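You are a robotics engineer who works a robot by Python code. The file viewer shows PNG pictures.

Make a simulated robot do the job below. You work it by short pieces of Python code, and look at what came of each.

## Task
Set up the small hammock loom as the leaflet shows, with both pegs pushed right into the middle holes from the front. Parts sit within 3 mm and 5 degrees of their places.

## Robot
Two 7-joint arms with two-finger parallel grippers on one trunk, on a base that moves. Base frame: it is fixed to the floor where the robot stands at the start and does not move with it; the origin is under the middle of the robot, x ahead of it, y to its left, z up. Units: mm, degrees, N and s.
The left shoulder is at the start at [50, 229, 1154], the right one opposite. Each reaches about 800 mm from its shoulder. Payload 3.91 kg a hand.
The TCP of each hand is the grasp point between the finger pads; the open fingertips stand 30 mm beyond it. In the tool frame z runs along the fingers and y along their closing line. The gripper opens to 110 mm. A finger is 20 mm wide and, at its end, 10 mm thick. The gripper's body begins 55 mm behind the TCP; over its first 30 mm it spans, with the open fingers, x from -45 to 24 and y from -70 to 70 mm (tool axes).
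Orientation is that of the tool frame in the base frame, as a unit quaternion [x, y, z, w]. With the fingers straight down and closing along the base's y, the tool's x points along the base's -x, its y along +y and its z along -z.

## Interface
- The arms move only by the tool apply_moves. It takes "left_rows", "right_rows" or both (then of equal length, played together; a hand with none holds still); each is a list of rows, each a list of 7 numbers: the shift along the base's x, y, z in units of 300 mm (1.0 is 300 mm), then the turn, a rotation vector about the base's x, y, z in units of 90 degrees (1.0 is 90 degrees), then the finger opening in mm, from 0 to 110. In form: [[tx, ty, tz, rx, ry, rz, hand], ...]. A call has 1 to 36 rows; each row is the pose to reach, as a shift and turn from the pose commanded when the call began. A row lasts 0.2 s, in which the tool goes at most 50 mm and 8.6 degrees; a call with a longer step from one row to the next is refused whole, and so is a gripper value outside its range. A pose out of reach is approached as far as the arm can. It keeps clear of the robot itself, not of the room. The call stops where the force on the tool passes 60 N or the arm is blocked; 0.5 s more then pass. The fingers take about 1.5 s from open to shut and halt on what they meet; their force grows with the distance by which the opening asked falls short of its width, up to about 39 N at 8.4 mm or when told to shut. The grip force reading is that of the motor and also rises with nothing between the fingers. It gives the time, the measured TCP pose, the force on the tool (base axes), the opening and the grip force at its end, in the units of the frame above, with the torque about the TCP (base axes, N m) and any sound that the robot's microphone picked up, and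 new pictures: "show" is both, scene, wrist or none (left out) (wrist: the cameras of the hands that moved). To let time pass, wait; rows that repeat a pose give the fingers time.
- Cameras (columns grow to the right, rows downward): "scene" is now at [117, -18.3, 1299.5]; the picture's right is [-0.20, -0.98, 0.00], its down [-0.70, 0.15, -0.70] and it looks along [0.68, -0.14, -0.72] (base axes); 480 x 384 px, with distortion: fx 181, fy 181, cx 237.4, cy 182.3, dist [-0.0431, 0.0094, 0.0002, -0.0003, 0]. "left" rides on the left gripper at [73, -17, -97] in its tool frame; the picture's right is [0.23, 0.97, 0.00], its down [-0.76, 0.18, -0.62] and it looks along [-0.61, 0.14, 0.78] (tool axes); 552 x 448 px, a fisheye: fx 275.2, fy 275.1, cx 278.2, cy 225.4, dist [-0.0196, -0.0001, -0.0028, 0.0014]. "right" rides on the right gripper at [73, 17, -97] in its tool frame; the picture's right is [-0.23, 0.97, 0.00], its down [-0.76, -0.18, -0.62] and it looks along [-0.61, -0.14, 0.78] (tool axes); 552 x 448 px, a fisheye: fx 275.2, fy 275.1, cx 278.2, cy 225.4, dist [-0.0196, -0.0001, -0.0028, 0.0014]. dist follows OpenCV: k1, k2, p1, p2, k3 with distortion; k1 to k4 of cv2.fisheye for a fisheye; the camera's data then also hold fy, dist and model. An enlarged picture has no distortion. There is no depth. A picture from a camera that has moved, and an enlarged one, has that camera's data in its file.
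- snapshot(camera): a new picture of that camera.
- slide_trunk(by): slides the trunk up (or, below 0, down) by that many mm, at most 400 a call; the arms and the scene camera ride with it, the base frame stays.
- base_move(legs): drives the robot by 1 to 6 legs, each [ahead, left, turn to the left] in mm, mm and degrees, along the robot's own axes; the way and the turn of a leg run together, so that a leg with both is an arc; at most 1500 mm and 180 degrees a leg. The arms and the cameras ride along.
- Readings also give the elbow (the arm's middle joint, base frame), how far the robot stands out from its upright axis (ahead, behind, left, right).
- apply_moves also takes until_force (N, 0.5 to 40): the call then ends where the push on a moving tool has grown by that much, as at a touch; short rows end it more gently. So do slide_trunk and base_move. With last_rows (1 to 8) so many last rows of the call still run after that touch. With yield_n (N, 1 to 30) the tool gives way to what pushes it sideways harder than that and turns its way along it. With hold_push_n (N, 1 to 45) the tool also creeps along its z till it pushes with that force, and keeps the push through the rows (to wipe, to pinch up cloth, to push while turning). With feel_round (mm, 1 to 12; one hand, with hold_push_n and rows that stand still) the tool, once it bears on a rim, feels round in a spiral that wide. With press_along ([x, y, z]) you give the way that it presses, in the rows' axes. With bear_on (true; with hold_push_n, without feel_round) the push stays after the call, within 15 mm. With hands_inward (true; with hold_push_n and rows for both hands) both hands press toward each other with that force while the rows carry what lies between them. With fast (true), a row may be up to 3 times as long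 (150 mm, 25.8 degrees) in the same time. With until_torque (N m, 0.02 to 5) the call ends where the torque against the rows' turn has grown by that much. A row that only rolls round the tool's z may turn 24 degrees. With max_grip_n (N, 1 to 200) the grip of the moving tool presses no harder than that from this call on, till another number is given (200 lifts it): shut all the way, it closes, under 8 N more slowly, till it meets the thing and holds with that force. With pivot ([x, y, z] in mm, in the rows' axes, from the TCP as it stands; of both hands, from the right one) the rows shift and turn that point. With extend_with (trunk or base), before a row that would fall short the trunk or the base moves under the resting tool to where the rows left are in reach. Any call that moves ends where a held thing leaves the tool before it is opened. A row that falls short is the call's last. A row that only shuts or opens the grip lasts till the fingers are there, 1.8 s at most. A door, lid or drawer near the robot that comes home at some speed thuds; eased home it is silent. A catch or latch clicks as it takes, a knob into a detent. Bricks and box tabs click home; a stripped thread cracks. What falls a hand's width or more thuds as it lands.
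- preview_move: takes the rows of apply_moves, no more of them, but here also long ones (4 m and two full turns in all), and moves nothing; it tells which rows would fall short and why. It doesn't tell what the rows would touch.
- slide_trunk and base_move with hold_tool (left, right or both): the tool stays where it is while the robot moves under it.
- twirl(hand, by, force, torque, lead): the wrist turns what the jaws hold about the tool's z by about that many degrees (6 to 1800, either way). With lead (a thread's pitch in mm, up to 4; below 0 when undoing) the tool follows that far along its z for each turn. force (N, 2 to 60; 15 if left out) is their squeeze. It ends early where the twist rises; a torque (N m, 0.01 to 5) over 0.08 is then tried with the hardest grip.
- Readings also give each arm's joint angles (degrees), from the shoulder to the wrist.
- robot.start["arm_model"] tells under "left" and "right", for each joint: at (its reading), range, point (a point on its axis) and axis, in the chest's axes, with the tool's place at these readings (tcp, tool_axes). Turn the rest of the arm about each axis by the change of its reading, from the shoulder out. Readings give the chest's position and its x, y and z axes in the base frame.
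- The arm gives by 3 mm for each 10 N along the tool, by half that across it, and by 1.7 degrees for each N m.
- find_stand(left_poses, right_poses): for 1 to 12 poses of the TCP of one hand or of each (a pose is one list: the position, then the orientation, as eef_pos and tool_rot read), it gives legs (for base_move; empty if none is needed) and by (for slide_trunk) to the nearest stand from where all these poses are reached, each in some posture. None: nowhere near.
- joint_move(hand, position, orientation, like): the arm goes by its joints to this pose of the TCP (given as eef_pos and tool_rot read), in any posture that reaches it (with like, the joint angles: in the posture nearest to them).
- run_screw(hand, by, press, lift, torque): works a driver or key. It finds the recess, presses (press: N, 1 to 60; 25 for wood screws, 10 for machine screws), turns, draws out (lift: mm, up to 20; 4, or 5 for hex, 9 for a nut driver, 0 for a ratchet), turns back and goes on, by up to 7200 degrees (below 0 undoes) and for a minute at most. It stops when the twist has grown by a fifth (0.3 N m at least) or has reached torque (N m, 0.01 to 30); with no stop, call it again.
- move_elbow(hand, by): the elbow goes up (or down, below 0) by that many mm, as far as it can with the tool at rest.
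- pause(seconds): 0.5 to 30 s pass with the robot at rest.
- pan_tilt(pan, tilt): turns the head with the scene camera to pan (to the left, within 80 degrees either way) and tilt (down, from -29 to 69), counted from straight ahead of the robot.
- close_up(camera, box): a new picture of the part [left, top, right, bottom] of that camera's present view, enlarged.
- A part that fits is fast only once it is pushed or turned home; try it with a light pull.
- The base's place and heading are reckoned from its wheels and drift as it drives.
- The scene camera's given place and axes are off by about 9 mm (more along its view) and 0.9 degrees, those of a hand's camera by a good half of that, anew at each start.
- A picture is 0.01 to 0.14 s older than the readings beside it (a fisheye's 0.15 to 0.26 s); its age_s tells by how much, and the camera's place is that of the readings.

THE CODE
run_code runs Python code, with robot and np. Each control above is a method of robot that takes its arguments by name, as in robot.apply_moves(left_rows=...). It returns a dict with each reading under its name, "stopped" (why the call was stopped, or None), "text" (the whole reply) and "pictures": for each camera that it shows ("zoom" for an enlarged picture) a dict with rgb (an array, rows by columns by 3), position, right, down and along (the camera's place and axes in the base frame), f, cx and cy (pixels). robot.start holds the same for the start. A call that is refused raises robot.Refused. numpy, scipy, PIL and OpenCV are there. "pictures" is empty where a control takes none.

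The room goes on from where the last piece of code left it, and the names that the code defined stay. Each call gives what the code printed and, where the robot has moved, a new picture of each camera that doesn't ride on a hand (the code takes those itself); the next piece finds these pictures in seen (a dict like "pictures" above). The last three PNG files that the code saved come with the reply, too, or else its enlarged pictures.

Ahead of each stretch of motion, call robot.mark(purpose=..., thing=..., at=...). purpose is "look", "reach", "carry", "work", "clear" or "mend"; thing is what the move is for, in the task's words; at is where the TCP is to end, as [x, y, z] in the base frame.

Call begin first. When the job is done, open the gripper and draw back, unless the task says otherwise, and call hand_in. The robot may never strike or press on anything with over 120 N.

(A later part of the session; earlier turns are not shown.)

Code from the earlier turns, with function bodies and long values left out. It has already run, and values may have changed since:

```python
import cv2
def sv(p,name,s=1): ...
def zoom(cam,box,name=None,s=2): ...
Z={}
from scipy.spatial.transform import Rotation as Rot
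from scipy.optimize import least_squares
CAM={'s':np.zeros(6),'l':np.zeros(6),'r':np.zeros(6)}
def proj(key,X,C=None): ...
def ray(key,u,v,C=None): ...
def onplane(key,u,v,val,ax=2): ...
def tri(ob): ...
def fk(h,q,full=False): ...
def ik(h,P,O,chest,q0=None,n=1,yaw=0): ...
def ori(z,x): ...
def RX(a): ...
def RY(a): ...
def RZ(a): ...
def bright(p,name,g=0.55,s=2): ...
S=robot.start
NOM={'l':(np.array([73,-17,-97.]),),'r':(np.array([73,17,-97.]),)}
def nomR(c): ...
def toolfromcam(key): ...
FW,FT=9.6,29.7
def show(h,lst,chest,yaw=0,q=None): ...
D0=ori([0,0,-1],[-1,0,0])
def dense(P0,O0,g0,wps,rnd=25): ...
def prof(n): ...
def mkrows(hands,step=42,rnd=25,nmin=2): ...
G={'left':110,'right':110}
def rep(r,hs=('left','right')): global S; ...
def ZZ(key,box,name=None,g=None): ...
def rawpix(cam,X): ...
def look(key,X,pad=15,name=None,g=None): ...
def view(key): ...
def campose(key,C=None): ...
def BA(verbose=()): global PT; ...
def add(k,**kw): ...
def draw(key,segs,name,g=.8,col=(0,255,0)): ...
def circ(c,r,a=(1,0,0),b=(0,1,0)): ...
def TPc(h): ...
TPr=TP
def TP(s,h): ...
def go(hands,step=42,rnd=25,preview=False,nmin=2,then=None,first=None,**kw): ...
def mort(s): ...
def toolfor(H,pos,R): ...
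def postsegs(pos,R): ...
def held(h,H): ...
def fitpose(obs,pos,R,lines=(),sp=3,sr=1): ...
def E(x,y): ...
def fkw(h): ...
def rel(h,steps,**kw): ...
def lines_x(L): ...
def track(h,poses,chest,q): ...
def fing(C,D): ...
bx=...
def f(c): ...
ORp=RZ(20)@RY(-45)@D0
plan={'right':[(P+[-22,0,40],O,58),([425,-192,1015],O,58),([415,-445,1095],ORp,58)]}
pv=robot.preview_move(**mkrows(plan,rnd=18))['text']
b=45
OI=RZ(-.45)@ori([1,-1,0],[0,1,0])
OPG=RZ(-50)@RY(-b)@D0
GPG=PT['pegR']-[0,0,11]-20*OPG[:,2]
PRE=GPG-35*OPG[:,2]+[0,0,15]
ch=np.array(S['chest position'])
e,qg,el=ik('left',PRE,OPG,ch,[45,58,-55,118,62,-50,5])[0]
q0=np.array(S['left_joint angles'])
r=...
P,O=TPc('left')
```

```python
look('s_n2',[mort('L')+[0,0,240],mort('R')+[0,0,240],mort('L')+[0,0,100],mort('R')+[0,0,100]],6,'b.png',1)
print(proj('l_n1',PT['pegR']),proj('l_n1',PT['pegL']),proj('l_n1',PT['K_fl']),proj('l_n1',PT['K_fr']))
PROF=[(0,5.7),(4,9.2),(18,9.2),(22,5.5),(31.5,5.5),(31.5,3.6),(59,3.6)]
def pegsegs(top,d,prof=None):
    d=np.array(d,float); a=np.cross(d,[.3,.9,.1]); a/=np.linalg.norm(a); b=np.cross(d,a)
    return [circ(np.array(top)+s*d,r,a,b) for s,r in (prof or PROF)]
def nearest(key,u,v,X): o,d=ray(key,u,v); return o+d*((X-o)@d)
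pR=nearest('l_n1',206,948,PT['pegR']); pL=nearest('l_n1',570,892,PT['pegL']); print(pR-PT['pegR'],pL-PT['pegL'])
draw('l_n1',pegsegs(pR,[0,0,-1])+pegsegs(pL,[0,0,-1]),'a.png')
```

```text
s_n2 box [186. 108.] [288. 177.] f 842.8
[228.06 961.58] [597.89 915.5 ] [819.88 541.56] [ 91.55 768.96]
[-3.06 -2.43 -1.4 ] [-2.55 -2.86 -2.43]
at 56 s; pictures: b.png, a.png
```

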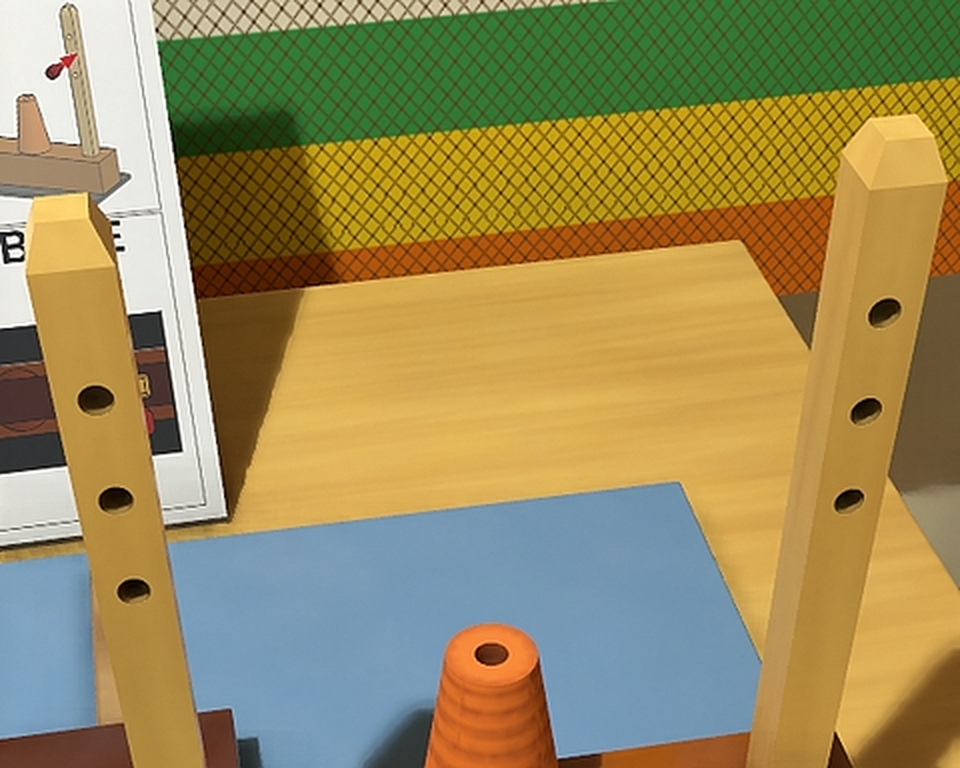

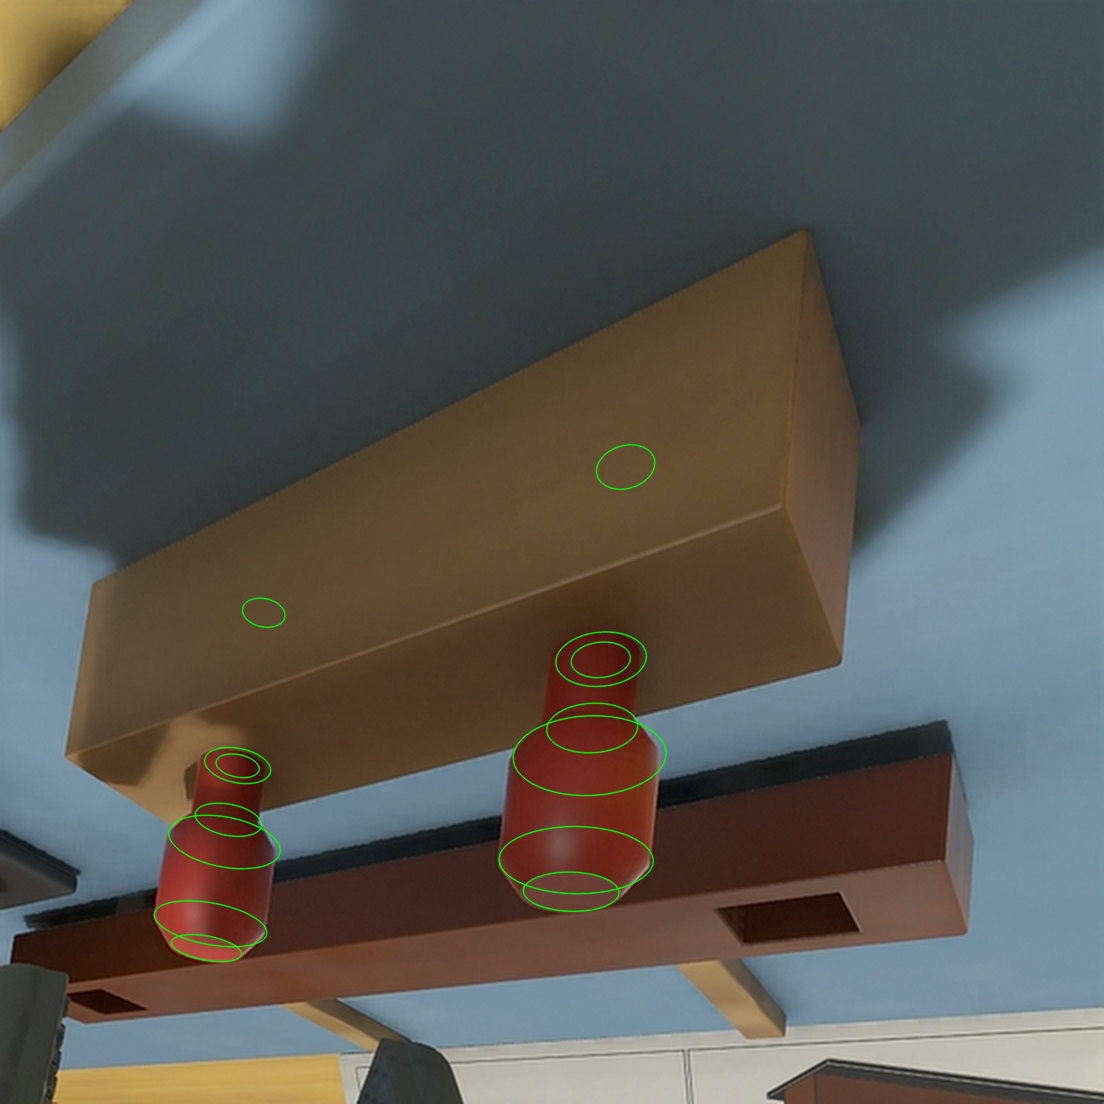

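```python
def pnp(key,obs,sp=3,sr=.4):
    vw=view(key)
    def f(x):
        C=dict(CAM); C[vw]=x
        return np.concatenate([(proj(key,PT[n] if isinstance(n,str) else n,C)-uv)/1.5 for n,uv in obs]+[x[:3]/sp,x[3:]/sr])
    s=least_squares(f,np.zeros(6),loss='soft_l1'); CAM[vw]=s.x; print('pnp',s.x,s.fun.round(1)); return truetool(key)
def truetool(key):
    c=key[0]; o,R=campose(key); e=CAM[c]; R0=R@cv2.Rodrigues(np.radians(e[3:]))[0].T; o0=o-R0@e[:3]; O=R0@nomR(c).T
    return o0-O@NOM[c][0],O
Pn,On=pnp('l_n1',list(dict(K_fl=(786,505),K_fr=(64,756),K_bl=(843,665),K0_fl=(807,228),K0_fr=(93,584),R_fl=(945,861),R_bl=(968,935),HL_fl=(843,892),HL_fr=(714,909),HL_bl=(864,932),HL_br=(744,945),pegR=(206,948),pegL=(570,892)).items()))
print(Pn-PRE,Pn-P,Rot.from_matrix(On@OPG.T).as_rotvec(degrees=True))
print([proj('s_n1',Pn+On@[x*FW,21.3,FT]) for x in (1,-1)],(367,192),(406,95))
HOLE={}
for n,a,b in (('L1',(134,591),(698,470)),('L2',(116,499),(728,562)),('L3',(95,400),(758,656)),('R1',(849,500),(131,502)),('R2',(866,410),(156,609)),('R3',(884,313),(183,719)),('cone',(491,654),(362,352))):
    HOLE[n]=tri([('s_n2',*a),('r_n1',*b)]); print(n,HOLE[n],proj('s_n2',HOLE[n])-a)
print(mort('L'),mort('R'),PT['pegR'],(PT['K_fl']+PT['K_fr']+PT['K_bl']+PT['K_br'])/4)
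```

```text
pnp [ 3.71 -0.44  0.67 -0.83 -0.32  1.34] [-1.  -0.   0.2 -0.1  1.2 -0.9  0.2  0.2 -0.2  0.1 -1.1  0.5  0.6  0.1 -2.3  0.2  0.8 -0.5 -1.   0.5  1.4 -0.1 -0.4 -0.3  0.8  0.2  1.2 -0.1  0.2 -2.1 -0.8
  3.4]
[0.53 1.81 0.84] [2.65 1.86 0.8 ] [ 0.12 -1.43 -0.19]
[array([352.7 , 177.63]), array([393.88,  80.43])] (367, 192) (406, 95)
L1 [ 509.98  -87.93 1001.  ] [-0.05 -2.25]
L2 [ 509.94  -87.96 1031.48] [ 0.01 -1.78]
L3 [ 510.03  -87.66 1061.45] [ 0.08 -2.51]
R1 [ 507.72 -289.02 1001.77] [ 0.09 -1.1 ]
R2 [ 507.86 -289.09 1031.78] [ 0.12 -0.79]
R3 [ 507.71 -288.92 1061.66] [ 0.27 -1.17]
cone [ 519.63 -187.81  951.19] [-0.07 -2.11]
[517.86 -87.68 870.73] [ 516.17 -288.17  870.73] [509.09  62.35 873.84] [509.37  92.57 842.74]
at 56 s; pictures: none, as the robot has not moved
```

```python
so=dict(K_fl=(147,453),K_fr=(783,351),K_br=(796,226),K0_fr=(830,449),K0_fl=(220,546),R_fl=(256,47),pegR=(594,206))
for n,uv in so.items(): print(n,np.array(uv)-proj('s_n1',PT[n]))
for PP,OO in ((Pn,On),(P,O),TPr(S,'left')): print([np.array(uv)-proj('s_n1',PP+OO@[x*FW,21.3,FT]) for x,uv in ((1,(367,192)),(-1,(406,95)))])
print('own cam',[np.array(uv)-proj('l_n1',Pn+On@[FW,y,FT]) for y,uv in ((21.3,(380,1038)),(-21.3,(69,971)))])
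print(S['chest axes'],S['chest position'],Z['s_n1']['position'],Z['s_n1']['along'],Z['s_k2']['position'],Z['s_k2']['along'])
```

```text
K_fl [ 4.53 -3.9 ]
K_fr [ 3.94 -6.86]
K_br [ 5.41 -2.78]
K0_fr [ 5.14 -2.32]
K0_fl [ 2.8  -3.57]
R_fl [ 4.88 -4.46]
pegR [ 2.2 -5.4]
[array([14.3 , 14.37]), array([12.12, 14.57])]
[array([ 2.63, -4.65]), array([ 0.47, -3.18])]
[array([-5.13,  4.77]), array([-7.09,  5.91])]
own cam [array([-0.82,  0.05]), array([-6.41, -4.4 ])]
[[1.0, 0.0025, 0.0], [-0.0025, 1.0, 0.0], [0.0, 0.0, 1.0]] [35.5, -91.0, 1152.6] [ 154.1 -110.  1297.7] [ 0.68 -0.14 -0.72] [ 154.1 -110.1 1299.4] [ 0.68 -0.14 -0.72]
at 56 s; pictures: none, as the robot has not moved
```

```python
pnp2=pnp
def pnps(key,obs,sp=2,sr=.15):
    vw=view(key)
    def f(x):
        C=dict(CAM); C[vw]=x
        return np.concatenate([(proj(key,PT[n] if isinstance(n,str) else n,C)-uv)/1.5 for n,uv in obs]+[x[:3]/sp,x[3:]/sr])
    s=least_squares(f,np.zeros(6),loss='soft_l1'); CAM[vw]=s.x; print('pnp',s.x,s.fun.round(1))
pnps('s_n1',list(so.items()))
X=tri([('l_n1',380,1038),('s_n1',367,192)]); print(X,Pn+On@[FW,21.3,FT],P+O@[FW,21.3,FT],proj('l_n1',X),proj('s_n1',X))
print(On.T@(X-Pn))
ZZ('l_n2',[190,100,400,300],'a.png',.6)
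look('r_n2',[PT['pegR'],PT['pegL'],PT['K_fr'],P],12,'b.png',.7)
```

```text
pnp [-0.45  0.94  1.04  0.02 -0.07 -0.02] [-0.4 -0.2  0.3  2.  -0.6 -0.8 -0.5 -0.8  0.7 -0.2 -0.4  0.2  1.4  0.7 -0.2  0.5  0.5  0.1 -0.5 -0.1]
[509.07  96.29 889.41] [510.77  96.73 890.43] [507.38  94.83 888.93] [ 372.43 1027.56] [360.14 183.91]
[10.83 19.69 29.85]
r_n2 box [481.  55.] [537. 113.] f 347.9
at 56 s; pictures: a.png, b.png
```

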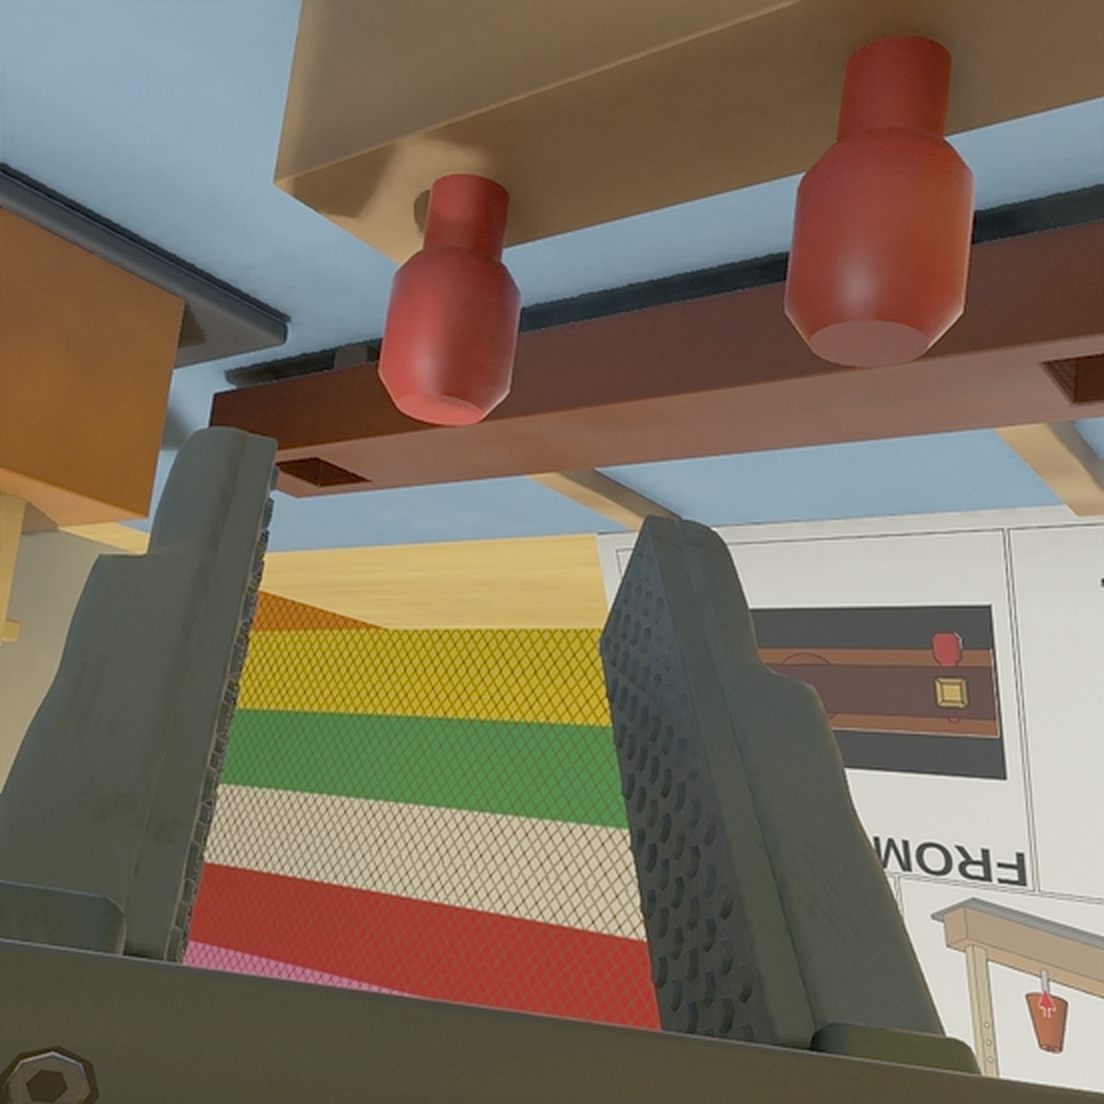

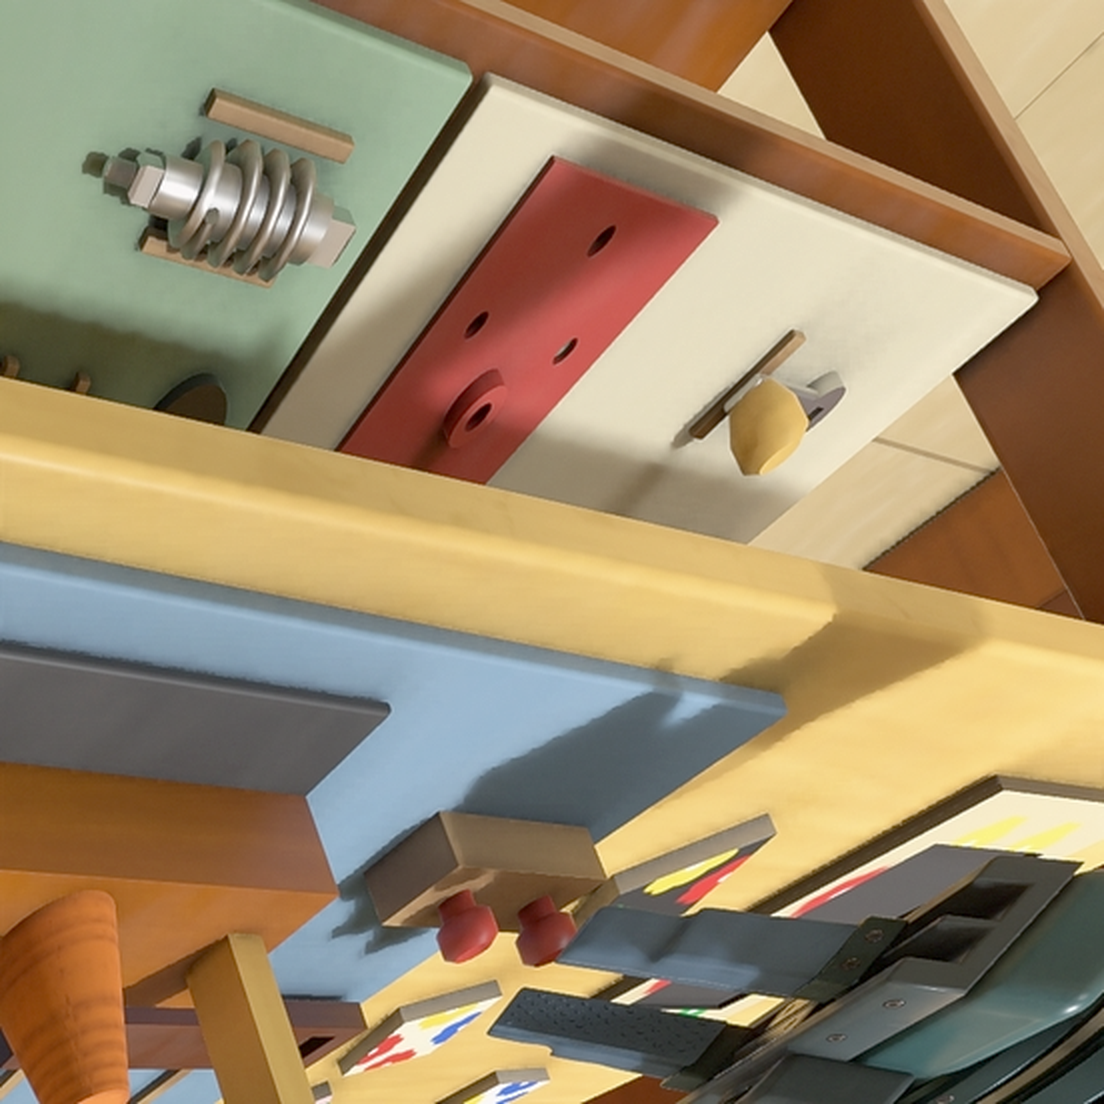

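```python
del CAM[view('l_n1')]
GPG=PT['pegR']+[.1,.1,-11]-20*OPG[:,2]
r=go({'left':[(GPG+[-.5,0,0],OPG,34)]},step=16,then={'left':0})
ZZ('l_n3',[190,60,400,260],'a.png',.6)
look('s_n3',[PT[k] for k in ('K_fl','K_fr','K_bl','K_br','pegL','pegR','K0_fl','K0_fr')]+[P],8,'b.png',.7)
```

```text
t 58.0 stopped None
left [499.7, 72.6, 877.8] F [-0.1, 0.6, 0.3] M [-0.02, -0.02, -0.04] w 16.4 39.3 q [38.1, 57.9, -55.1, 115.8, 62.7, -45.7, -0.7] el [203.4, 389.4, 1018.2]
  >> left_mean force: [0.13, -0.22, 0.24]
  >> right_mean force: [0.01, 0.16, 0.27]
  >> left joints allow a turn about the tool's z of: [180.0, -210.0]
  >> stops so far: 1
chest [35.5, -91.0, 1152.6]
 err left [-0.18  0.4   0.38] [ 0.43 -0.09  0.07] cam-tcp [499.42  73.69 877.36]
s_n3 box [120. 197.] [177. 233.] f 1472.4
at 58 s; pictures: scene, a.png, b.png
```

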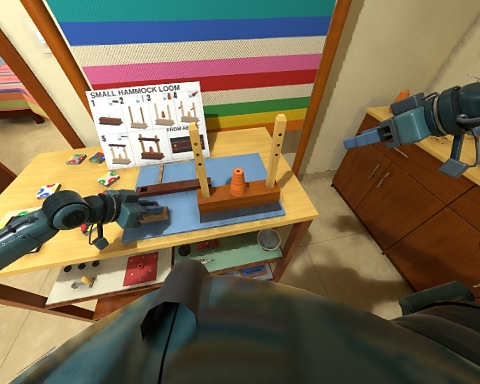

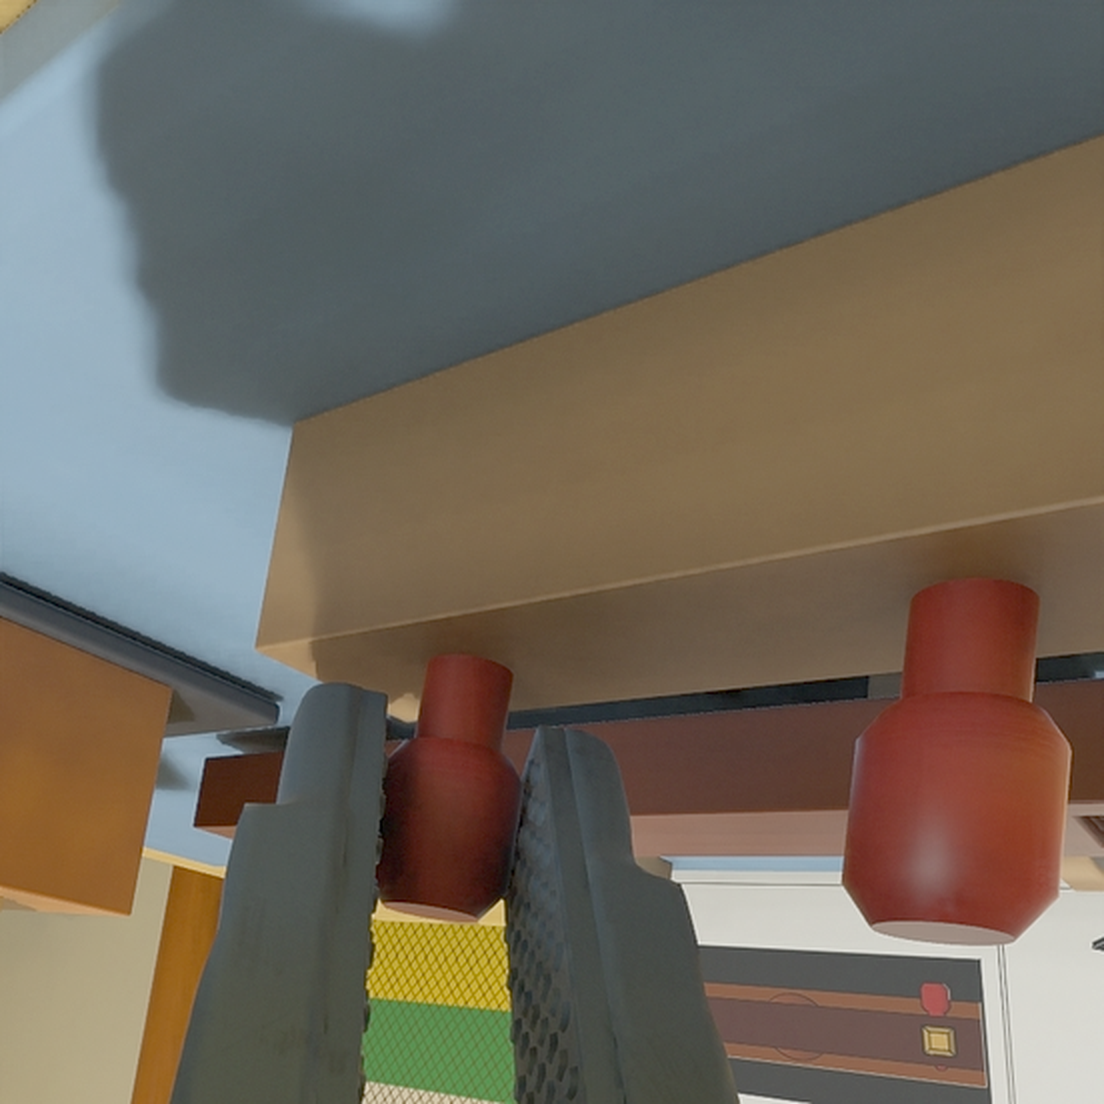

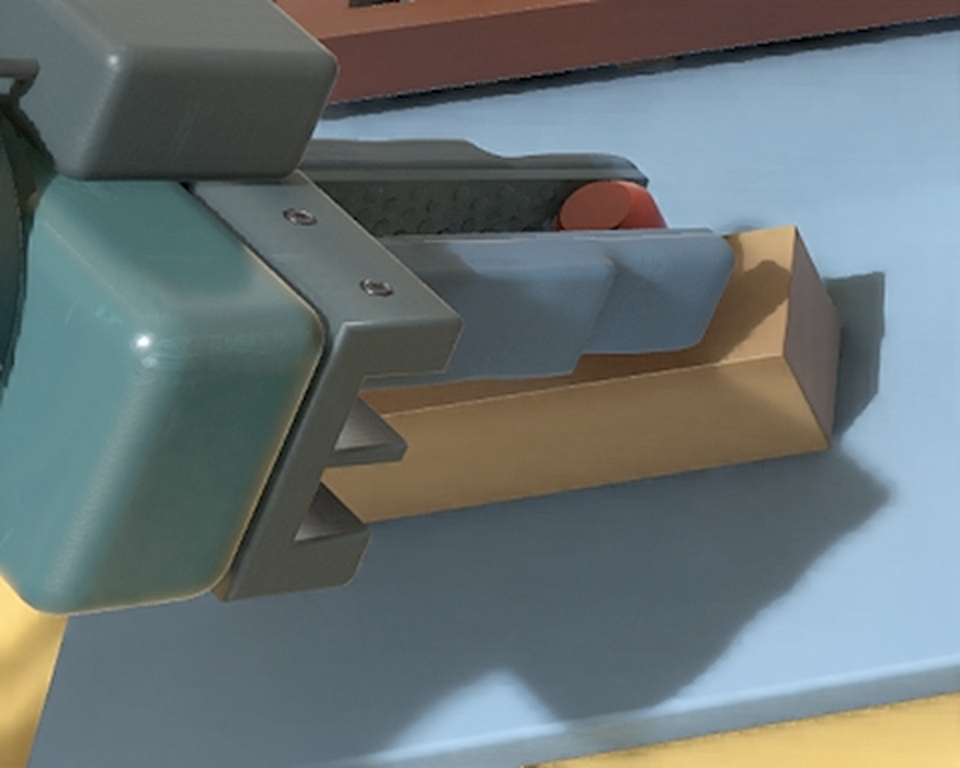

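```python
def go(hands,step=42,rnd=25,preview=False,nmin=2,then=None,first=None,settle=0,**kw):
    if first:
        for h in first: G[h]=first[h]
    rows=mkrows(hands,step,rnd,nmin)
    for h in hands:
        R=rows[h+'_rows']; l=R[-1]
        if first: R.insert(0,[0]*6+[G[h]])
        if then: R+=[l,l[:6]+[then.get(h,l[6])]]
        R+=[R[-1]]*settle
    pv=robot.preview_move(**rows)['text']
    if preview or not pv.startswith('every row'): print(len(R),'rows',pv); return
    r=robot.apply_moves(**rows,**kw)
    for h in hands: G[h]=rows[h+'_rows'][-1][6]
    rep(r,hands.keys())
    for h,w in hands.items():
        P,O=TPc(h); print(' err',h,P-w[-1][0],Rot.from_matrix(O@w[-1][1].T).as_rotvec(degrees=True),'cam-tcp',P)
    return r
P,O=TPc('left'); topT=O.T@(PT['pegR']-P); topT[1]=0; print(topT)
AX=RZ(-.48)@[1,0,0]; HR=np.array([506.8,-288.7,1031.3]); HL=np.array([508.7,-87.8,1031.2])
Pt=HR-AX*(62+8)-OI@topT
def slerp(A,B,t): return Rot.from_rotvec(Rot.from_matrix(B@A.T).as_rotvec()*t).as_matrix()@A
plan={'left':[(P+[0,0,72],O,0),([425,-90,1010],slerp(O,OI,.6),0),(Pt+[-15,5,0],OI,0),(Pt,OI,0)]}
rows=mkrows(plan,rnd=14); tipT=topT+O.T@[0,0,-62]
print([(P+np.array(a[:3])*300+Rot.from_rotvec(np.array(a[3:6])*90,degrees=True).as_matrix()@O@tipT).round(0).tolist() for a in rows['left_rows']])
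robot.mark(purpose='carry',thing='first peg to the middle hole of the right post',at=(Pt+AX*38).round().tolist())
r=go(plan,rnd=14,settle=1)
def pegpics(tag,H):
    bx=[H+[x,y,z] for x in (-65,22) for y in (-12,12) for z in (-15,15)]
    look('l_'+tag,bx,4,'a.png',.7); look('s_'+tag,bx,4,'b.png',.8); look('r_'+tag,bx,4,'c.png',.8)
if r: pegpics('q1',HR)
```

```text
[-8.11  0.   12.99]
[[509.0, 62.0, 826.0], [509.0, 62.0, 854.0], [508.0, 57.0, 885.0], [506.0, 39.0, 895.0], [503.0, 20.0, 905.0], [501.0, 1.0, 915.0], [498.0, -19.0, 926.0], [494.0, -38.0, 938.0], [490.0, -59.0, 951.0], [485.0, -80.0, 964.0], [482.0, -104.0, 976.0], [484.0, -138.0, 987.0], [485.0, -173.0, 997.0], [486.0, -208.0, 1008.0], [485.0, -244.0, 1019.0], [485.0, -270.0, 1027.0], [492.0, -284.0, 1030.0], [499.0, -289.0, 1031.0]]
t 61.9 stopped None
left [436.9, -273.6, 1030.3] F [0.6, -0.6, -0.5] M [0.02, -0.01, -0.03] w 16.3 39.3 q [52.5, 6.9, -83.3, 113.0, -23.6, -54.8, -18.3] el [333.3, 154.1, 964.3]
  >> left joints allow a turn about the tool's z of: [200.0, -90.0]
  >> stops so far: 1
chest [35.6, -91.0, 1152.2]
 err left [ 2.47  0.69 -1.96] [ 0.19  0.2  -0.31] cam-tcp [ 435.94 -272.48 1029.34]
l_q1 box [245.  61.] [334. 230.] f 770.6
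s_q1 box [266. 131.] [299. 171.] f 1720.0
r_q1 box [371. 105.] [457. 178.] f 1132.7
at 62 s; pictures: scene, a.png, b.png, c.png
```

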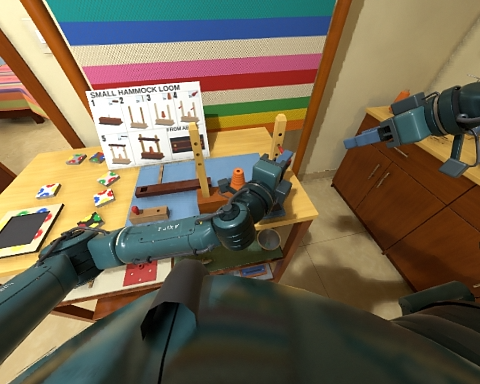

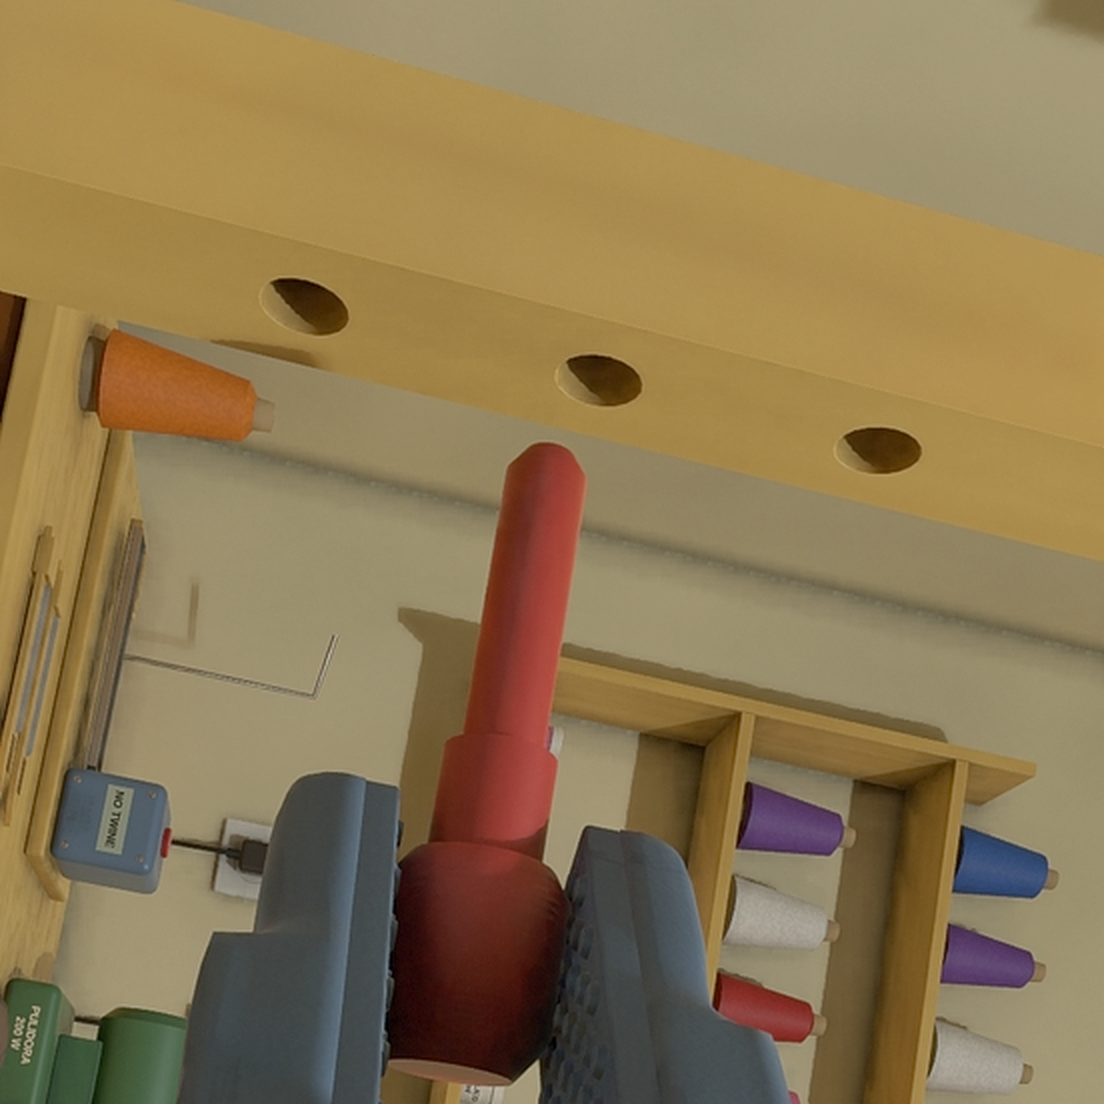

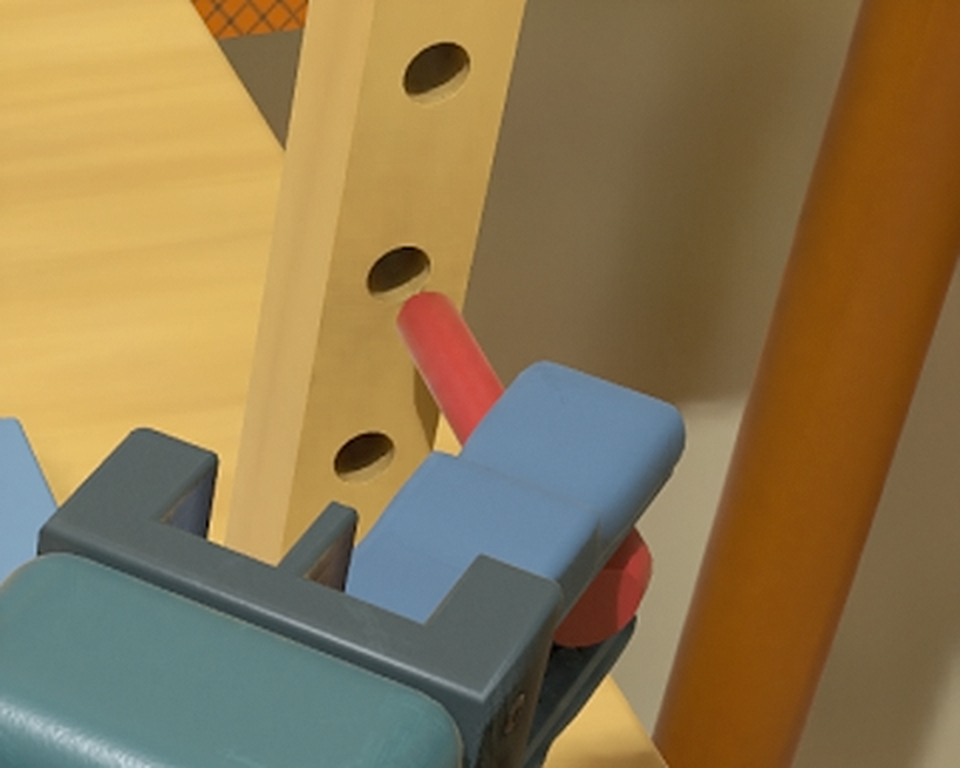

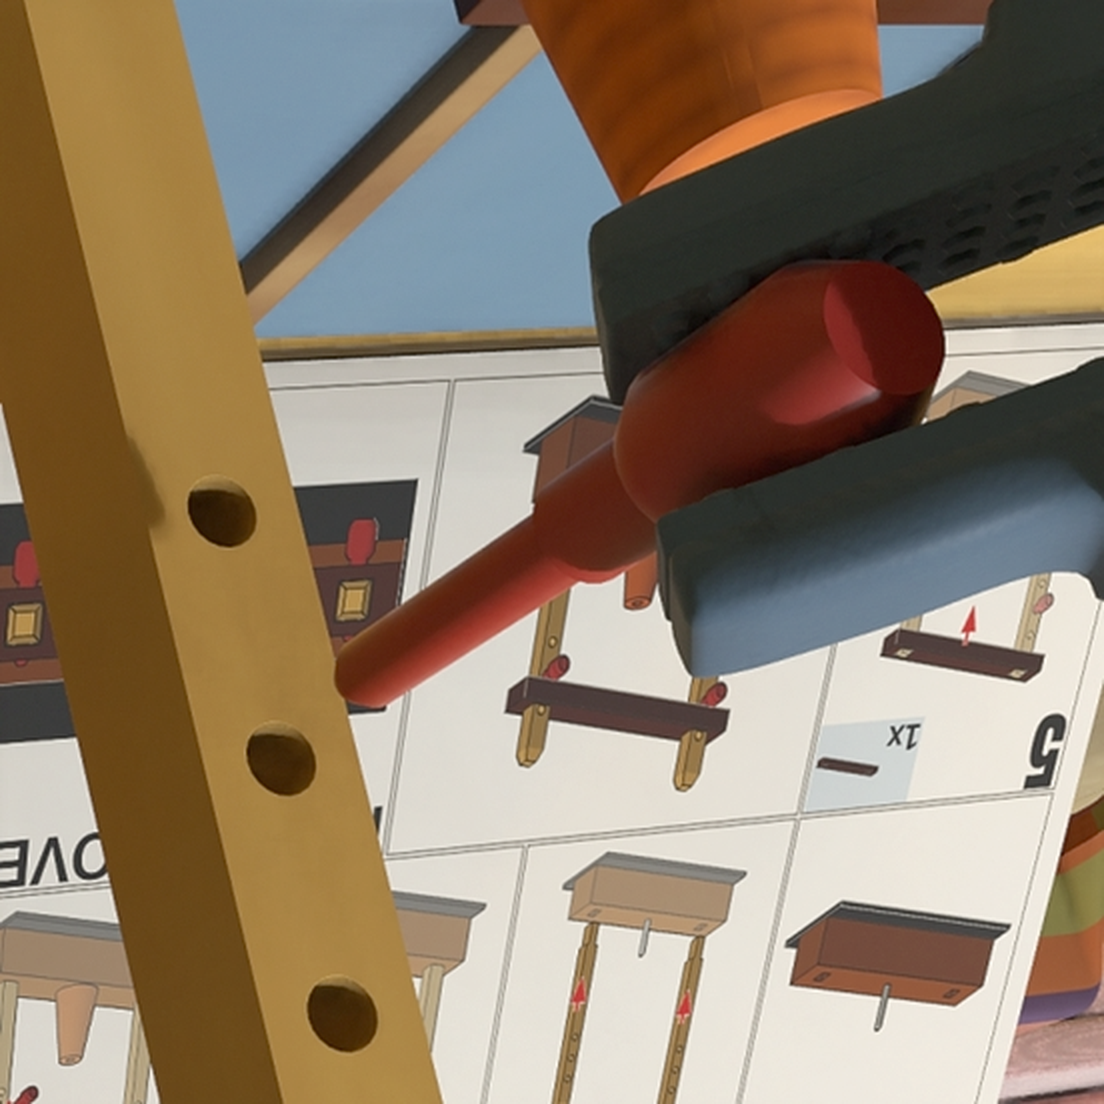

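```python
def midline(key,a,b,w=60):
    im=cv2.resize(Z[key]['rgb'],None,fx=2,fy=2,interpolation=cv2.INTER_CUBIC).astype(np.float32); red=(im[...,0]-im[...,1])/(im[...,0]+8)
    a=np.array(a,float);b=np.array(b,float); d=(b-a)/np.linalg.norm(b-a); n=np.array([-d[1],d[0]]); ts=np.linspace(0,1,15); s=np.arange(-w,w,.25); off=[];wd=[]
    for t in ts:
        p=(a+(b-a)*t+s[:,None]*n).astype(np.float32); v=cv2.remap(red,p[None,:,0],p[None,:,1],cv2.INTER_LINEAR)[0]>.40
        i=j=len(s)//2
        while i>0 and v[i]: i-=1
        while j<len(s)-1 and v[j]: j+=1
        off.append((s[i]+s[j])/2); wd.append(s[j]-s[i])
    c=np.polyfit(ts,off,1); print(key,'w',np.round(wd[::7],1),'sd',np.std(np.polyval(c,ts)-off).round(2)); return a+n*c[1],b+n*(c[0]+c[1])
def pegaxis(H,views,tip):
    pl=[]
    for k,(hole,a,b) in views.items():
        d=np.array(hole)-proj(k,H); a,b=midline(k,a,b); o,d1=ray(k,*(a-d)); _,d2=ray(k,*(b-d)); n=np.cross(d1,d2); pl.append((o,n/np.linalg.norm(n)))
    pts=[]
    for x in (H[0]-10,H[0]-35):
        A=np.array([n[1:] for o,n in pl]); bb=np.array([n@o-n[0]*x for o,n in pl]); yz=np.linalg.lstsq(A,bb,rcond=None)[0]; pts.append(np.r_[x,yz]); print('res',A@yz-bb)
    d=pts[0]-pts[1]; d/=np.linalg.norm(d); k=list(views)[0]; T=lines_x([(pts[0],d),ray(k,*(np.array(tip)-(np.array(views[k][0])-proj(k,H))))])
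    T=pts[0]+d*((T-pts[0])@d)
    print('tip-hole',T-H,'yaw,pitch',np.degrees(d[1:])); return T,d
T,d=pegaxis(HR,{'l_q1':((598,380),(544,490),(508,718)),'s_q1':((399,274),(430,323),(470,395)),'r_q1':((281,758),(378,668),(525,569))},(550,448))
```

```text
l_q1 w [80.5 82.  84.8] sd 0.18
s_q1 w [59.2 62.2 64.8] sd 0.22
r_q1 w [69.5 73.  78. ] sd 0.31
res [-0.68  0.21 -0.62]
res [-0.64  0.2  -0.58]
tip-hole [-7.09 -1.55 -2.6 ] yaw,pitch [-1.99 -0.01]
at 62 s; pictures: none, as the robot has not moved
```

```python
print([Z[k]['age_s'] for k in ('l_q1','s_q1','r_q1')]); r=robot.pause(seconds=.5); rep(r,['left']); pegpics('q2',HR); print([Z[k]['age_s'] for k in ('l_q2','s_q2','r_q2')],TPc('left')[0])
print([proj(k,HR) for k in ('l_q2','s_q2','r_q2')])
```

```text
[0.225, 0.027, 0.228]
t 62.4 stopped None
left [436.6, -273.1, 1030.1] F [0.8, -0.7, -0.2] M [0.02, 0.0, -0.03] w 16.3 39.3 q [52.4, 7.0, -83.3, 113.1, -23.6, -54.9, -18.3] el [334.8, 156.6, 963.7]
  >> left_mean force: [-0.1, 0.26, 0.01]
  >> right_mean force: [0.23, 0.23, 0.12]
  >> stops so far: 1
chest [35.5, -91.0, 1152.2]
l_q2 box [245.  61.] [335. 229.] f 773.8
s_q2 box [266. 131.] [299. 171.] f 1720.0
r_q2 box [371. 105.] [457. 178.] f 1132.7
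[0.233, 0.035, 0.203] [ 435.65 -271.96 1029.14]
[array([585.27, 393.44]), array([397.79, 276.46]), array([287.47, 746.54])]
at 62 s; pictures: scene, a.png, b.png, c.png
```

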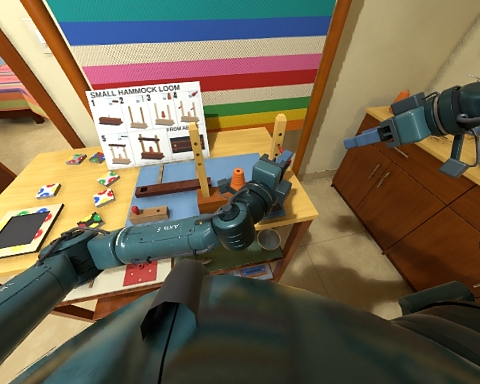

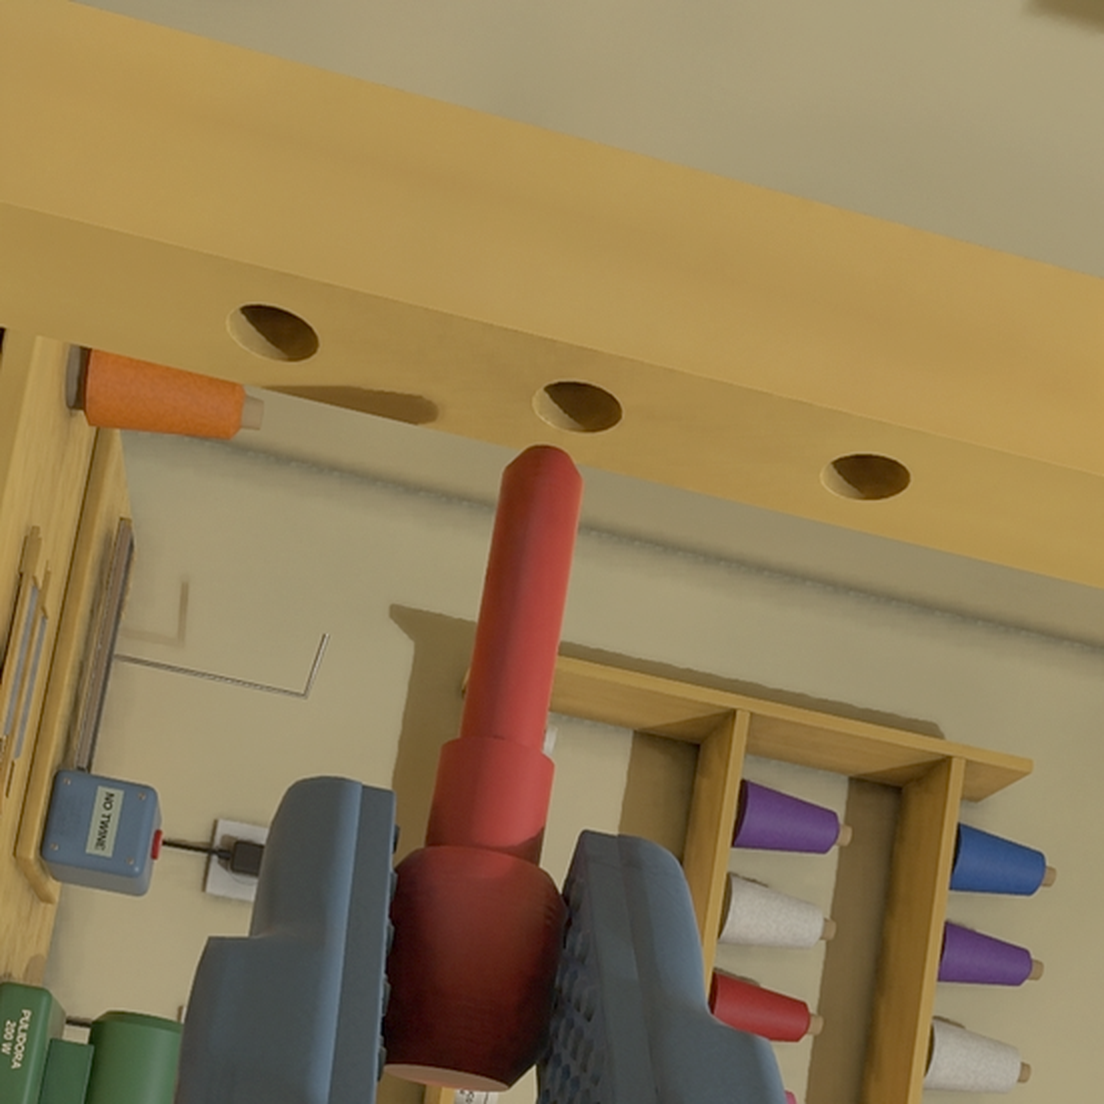

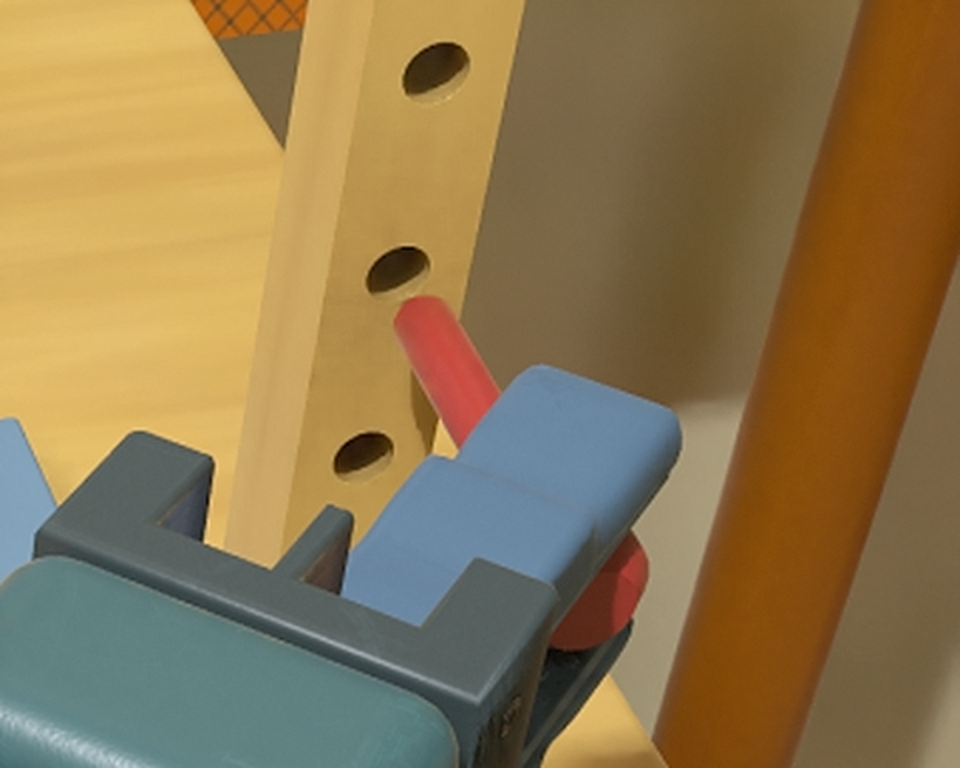

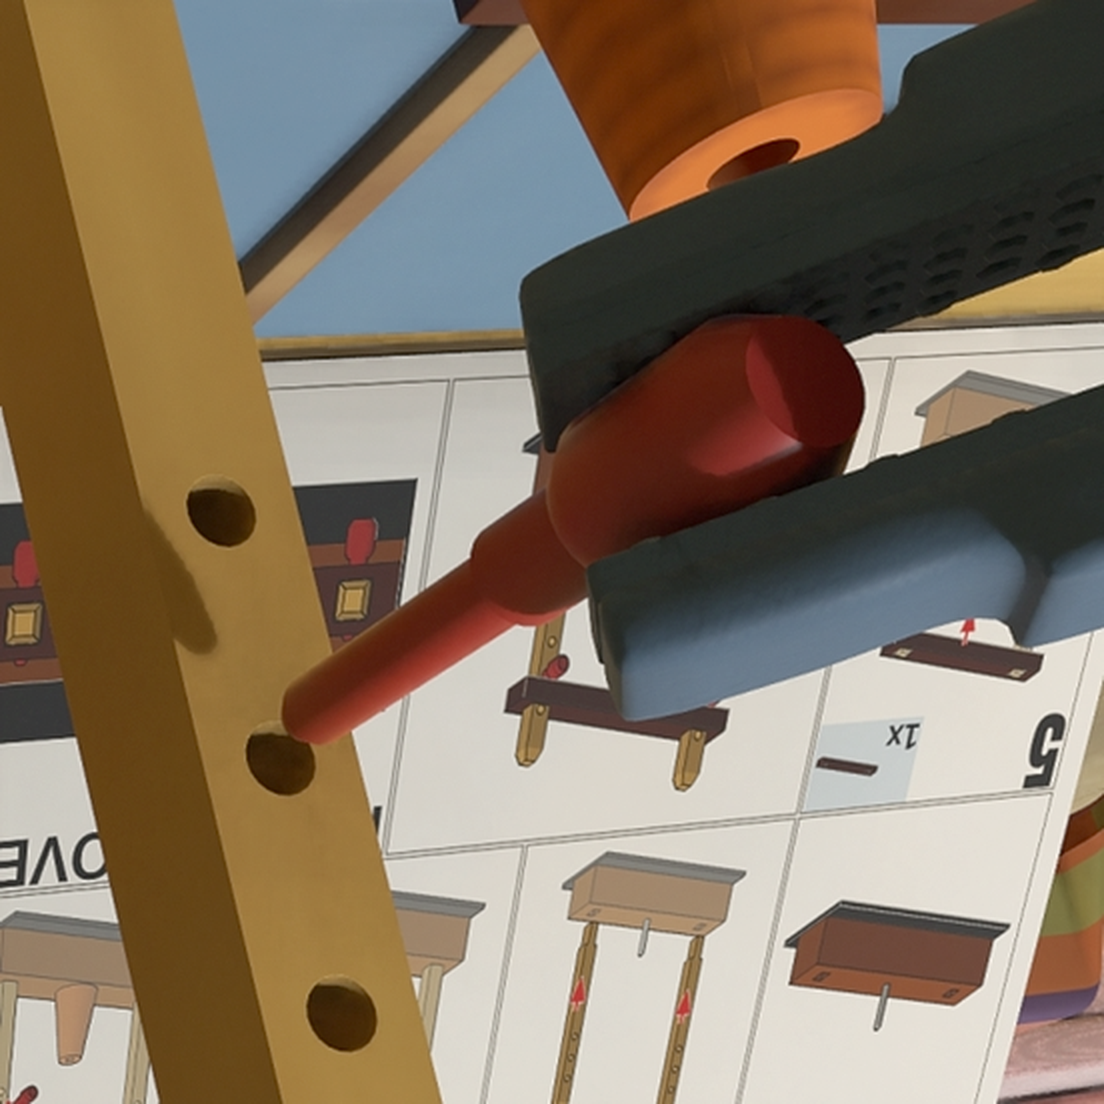

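```python
T,d=pegaxis(HR,{'l_q2':((577,407),(540,494),(504,720)),'s_q2':((398,274),(427,327),(466,398)),'r_q2':((281,758),(325,703),(465,610))},(546,451))
```

```text
l_q2 w [80.8 82.2 84.5] sd 0.13
s_q2 w [59.5 62.2 64.2] sd 0.31
r_q2 w [70.2 72.2 76.5] sd 0.29
res [ 0.01 -0.    0.01]
res [ 0.07 -0.02  0.07]
tip-hole [-4.67 -0.89 -2.03] yaw,pitch [-1.74  0.06]
at 62 s; pictures: none, as the robot has not moved
```

```python
P,O=TPc('left')
robot.mark(purpose='work',thing='first peg into the middle hole of the right post',at=(P+AX*40+[0,0,2]).round().tolist())
c=np.array([0,.9,2.1])
r=rel('left',[list(c+AX*s)+[0,0,1.2] for s in (0,1,3,6,10,14,18,22,26,30,34,37,39,41,43,45,46.5)],pivot=(T-P).tolist(),until_force=3.2)
pegpics('q3',HR+[20,0,0])
```

```text
t 65.7 stopped stopped in row 14 (left hand): the force on the tool changed by as much as was asked; the commanded pose now lies on the row's line, as far along as the tool got
left [473.0, -273.5, 1033.9] F [0.5, -0.7, -0.5] M [0.03, 0.03, -0.01] w 16.3 39.4 q [54.9, 6.6, -81.5, 107.6, -22.0, -51.3, -17.0] el [342.9, 157.2, 976.6]
  >> left joints allow a turn about the tool's z of: [200.0, -90.0]
  >> stops so far: 1
  >> stopped in row 14 (left hand): the force on the tool changed by as much as was asked; the commanded pose now lies on the row's line, as far along as the tool got
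chest [35.6, -91.1, 1152.6]
moved [36.82 -1.48  3.96] now [ 472.47 -273.44 1033.1 ]
l_q3 box [233.  82.] [325. 258.] f 782.8
s_q3 box [264. 127.] [295. 166.] f 1762.9
r_q3 box [363. 116.] [442. 184.] f 1338.2
at 66 s; pictures: scene, a.png, b.png, c.png
```

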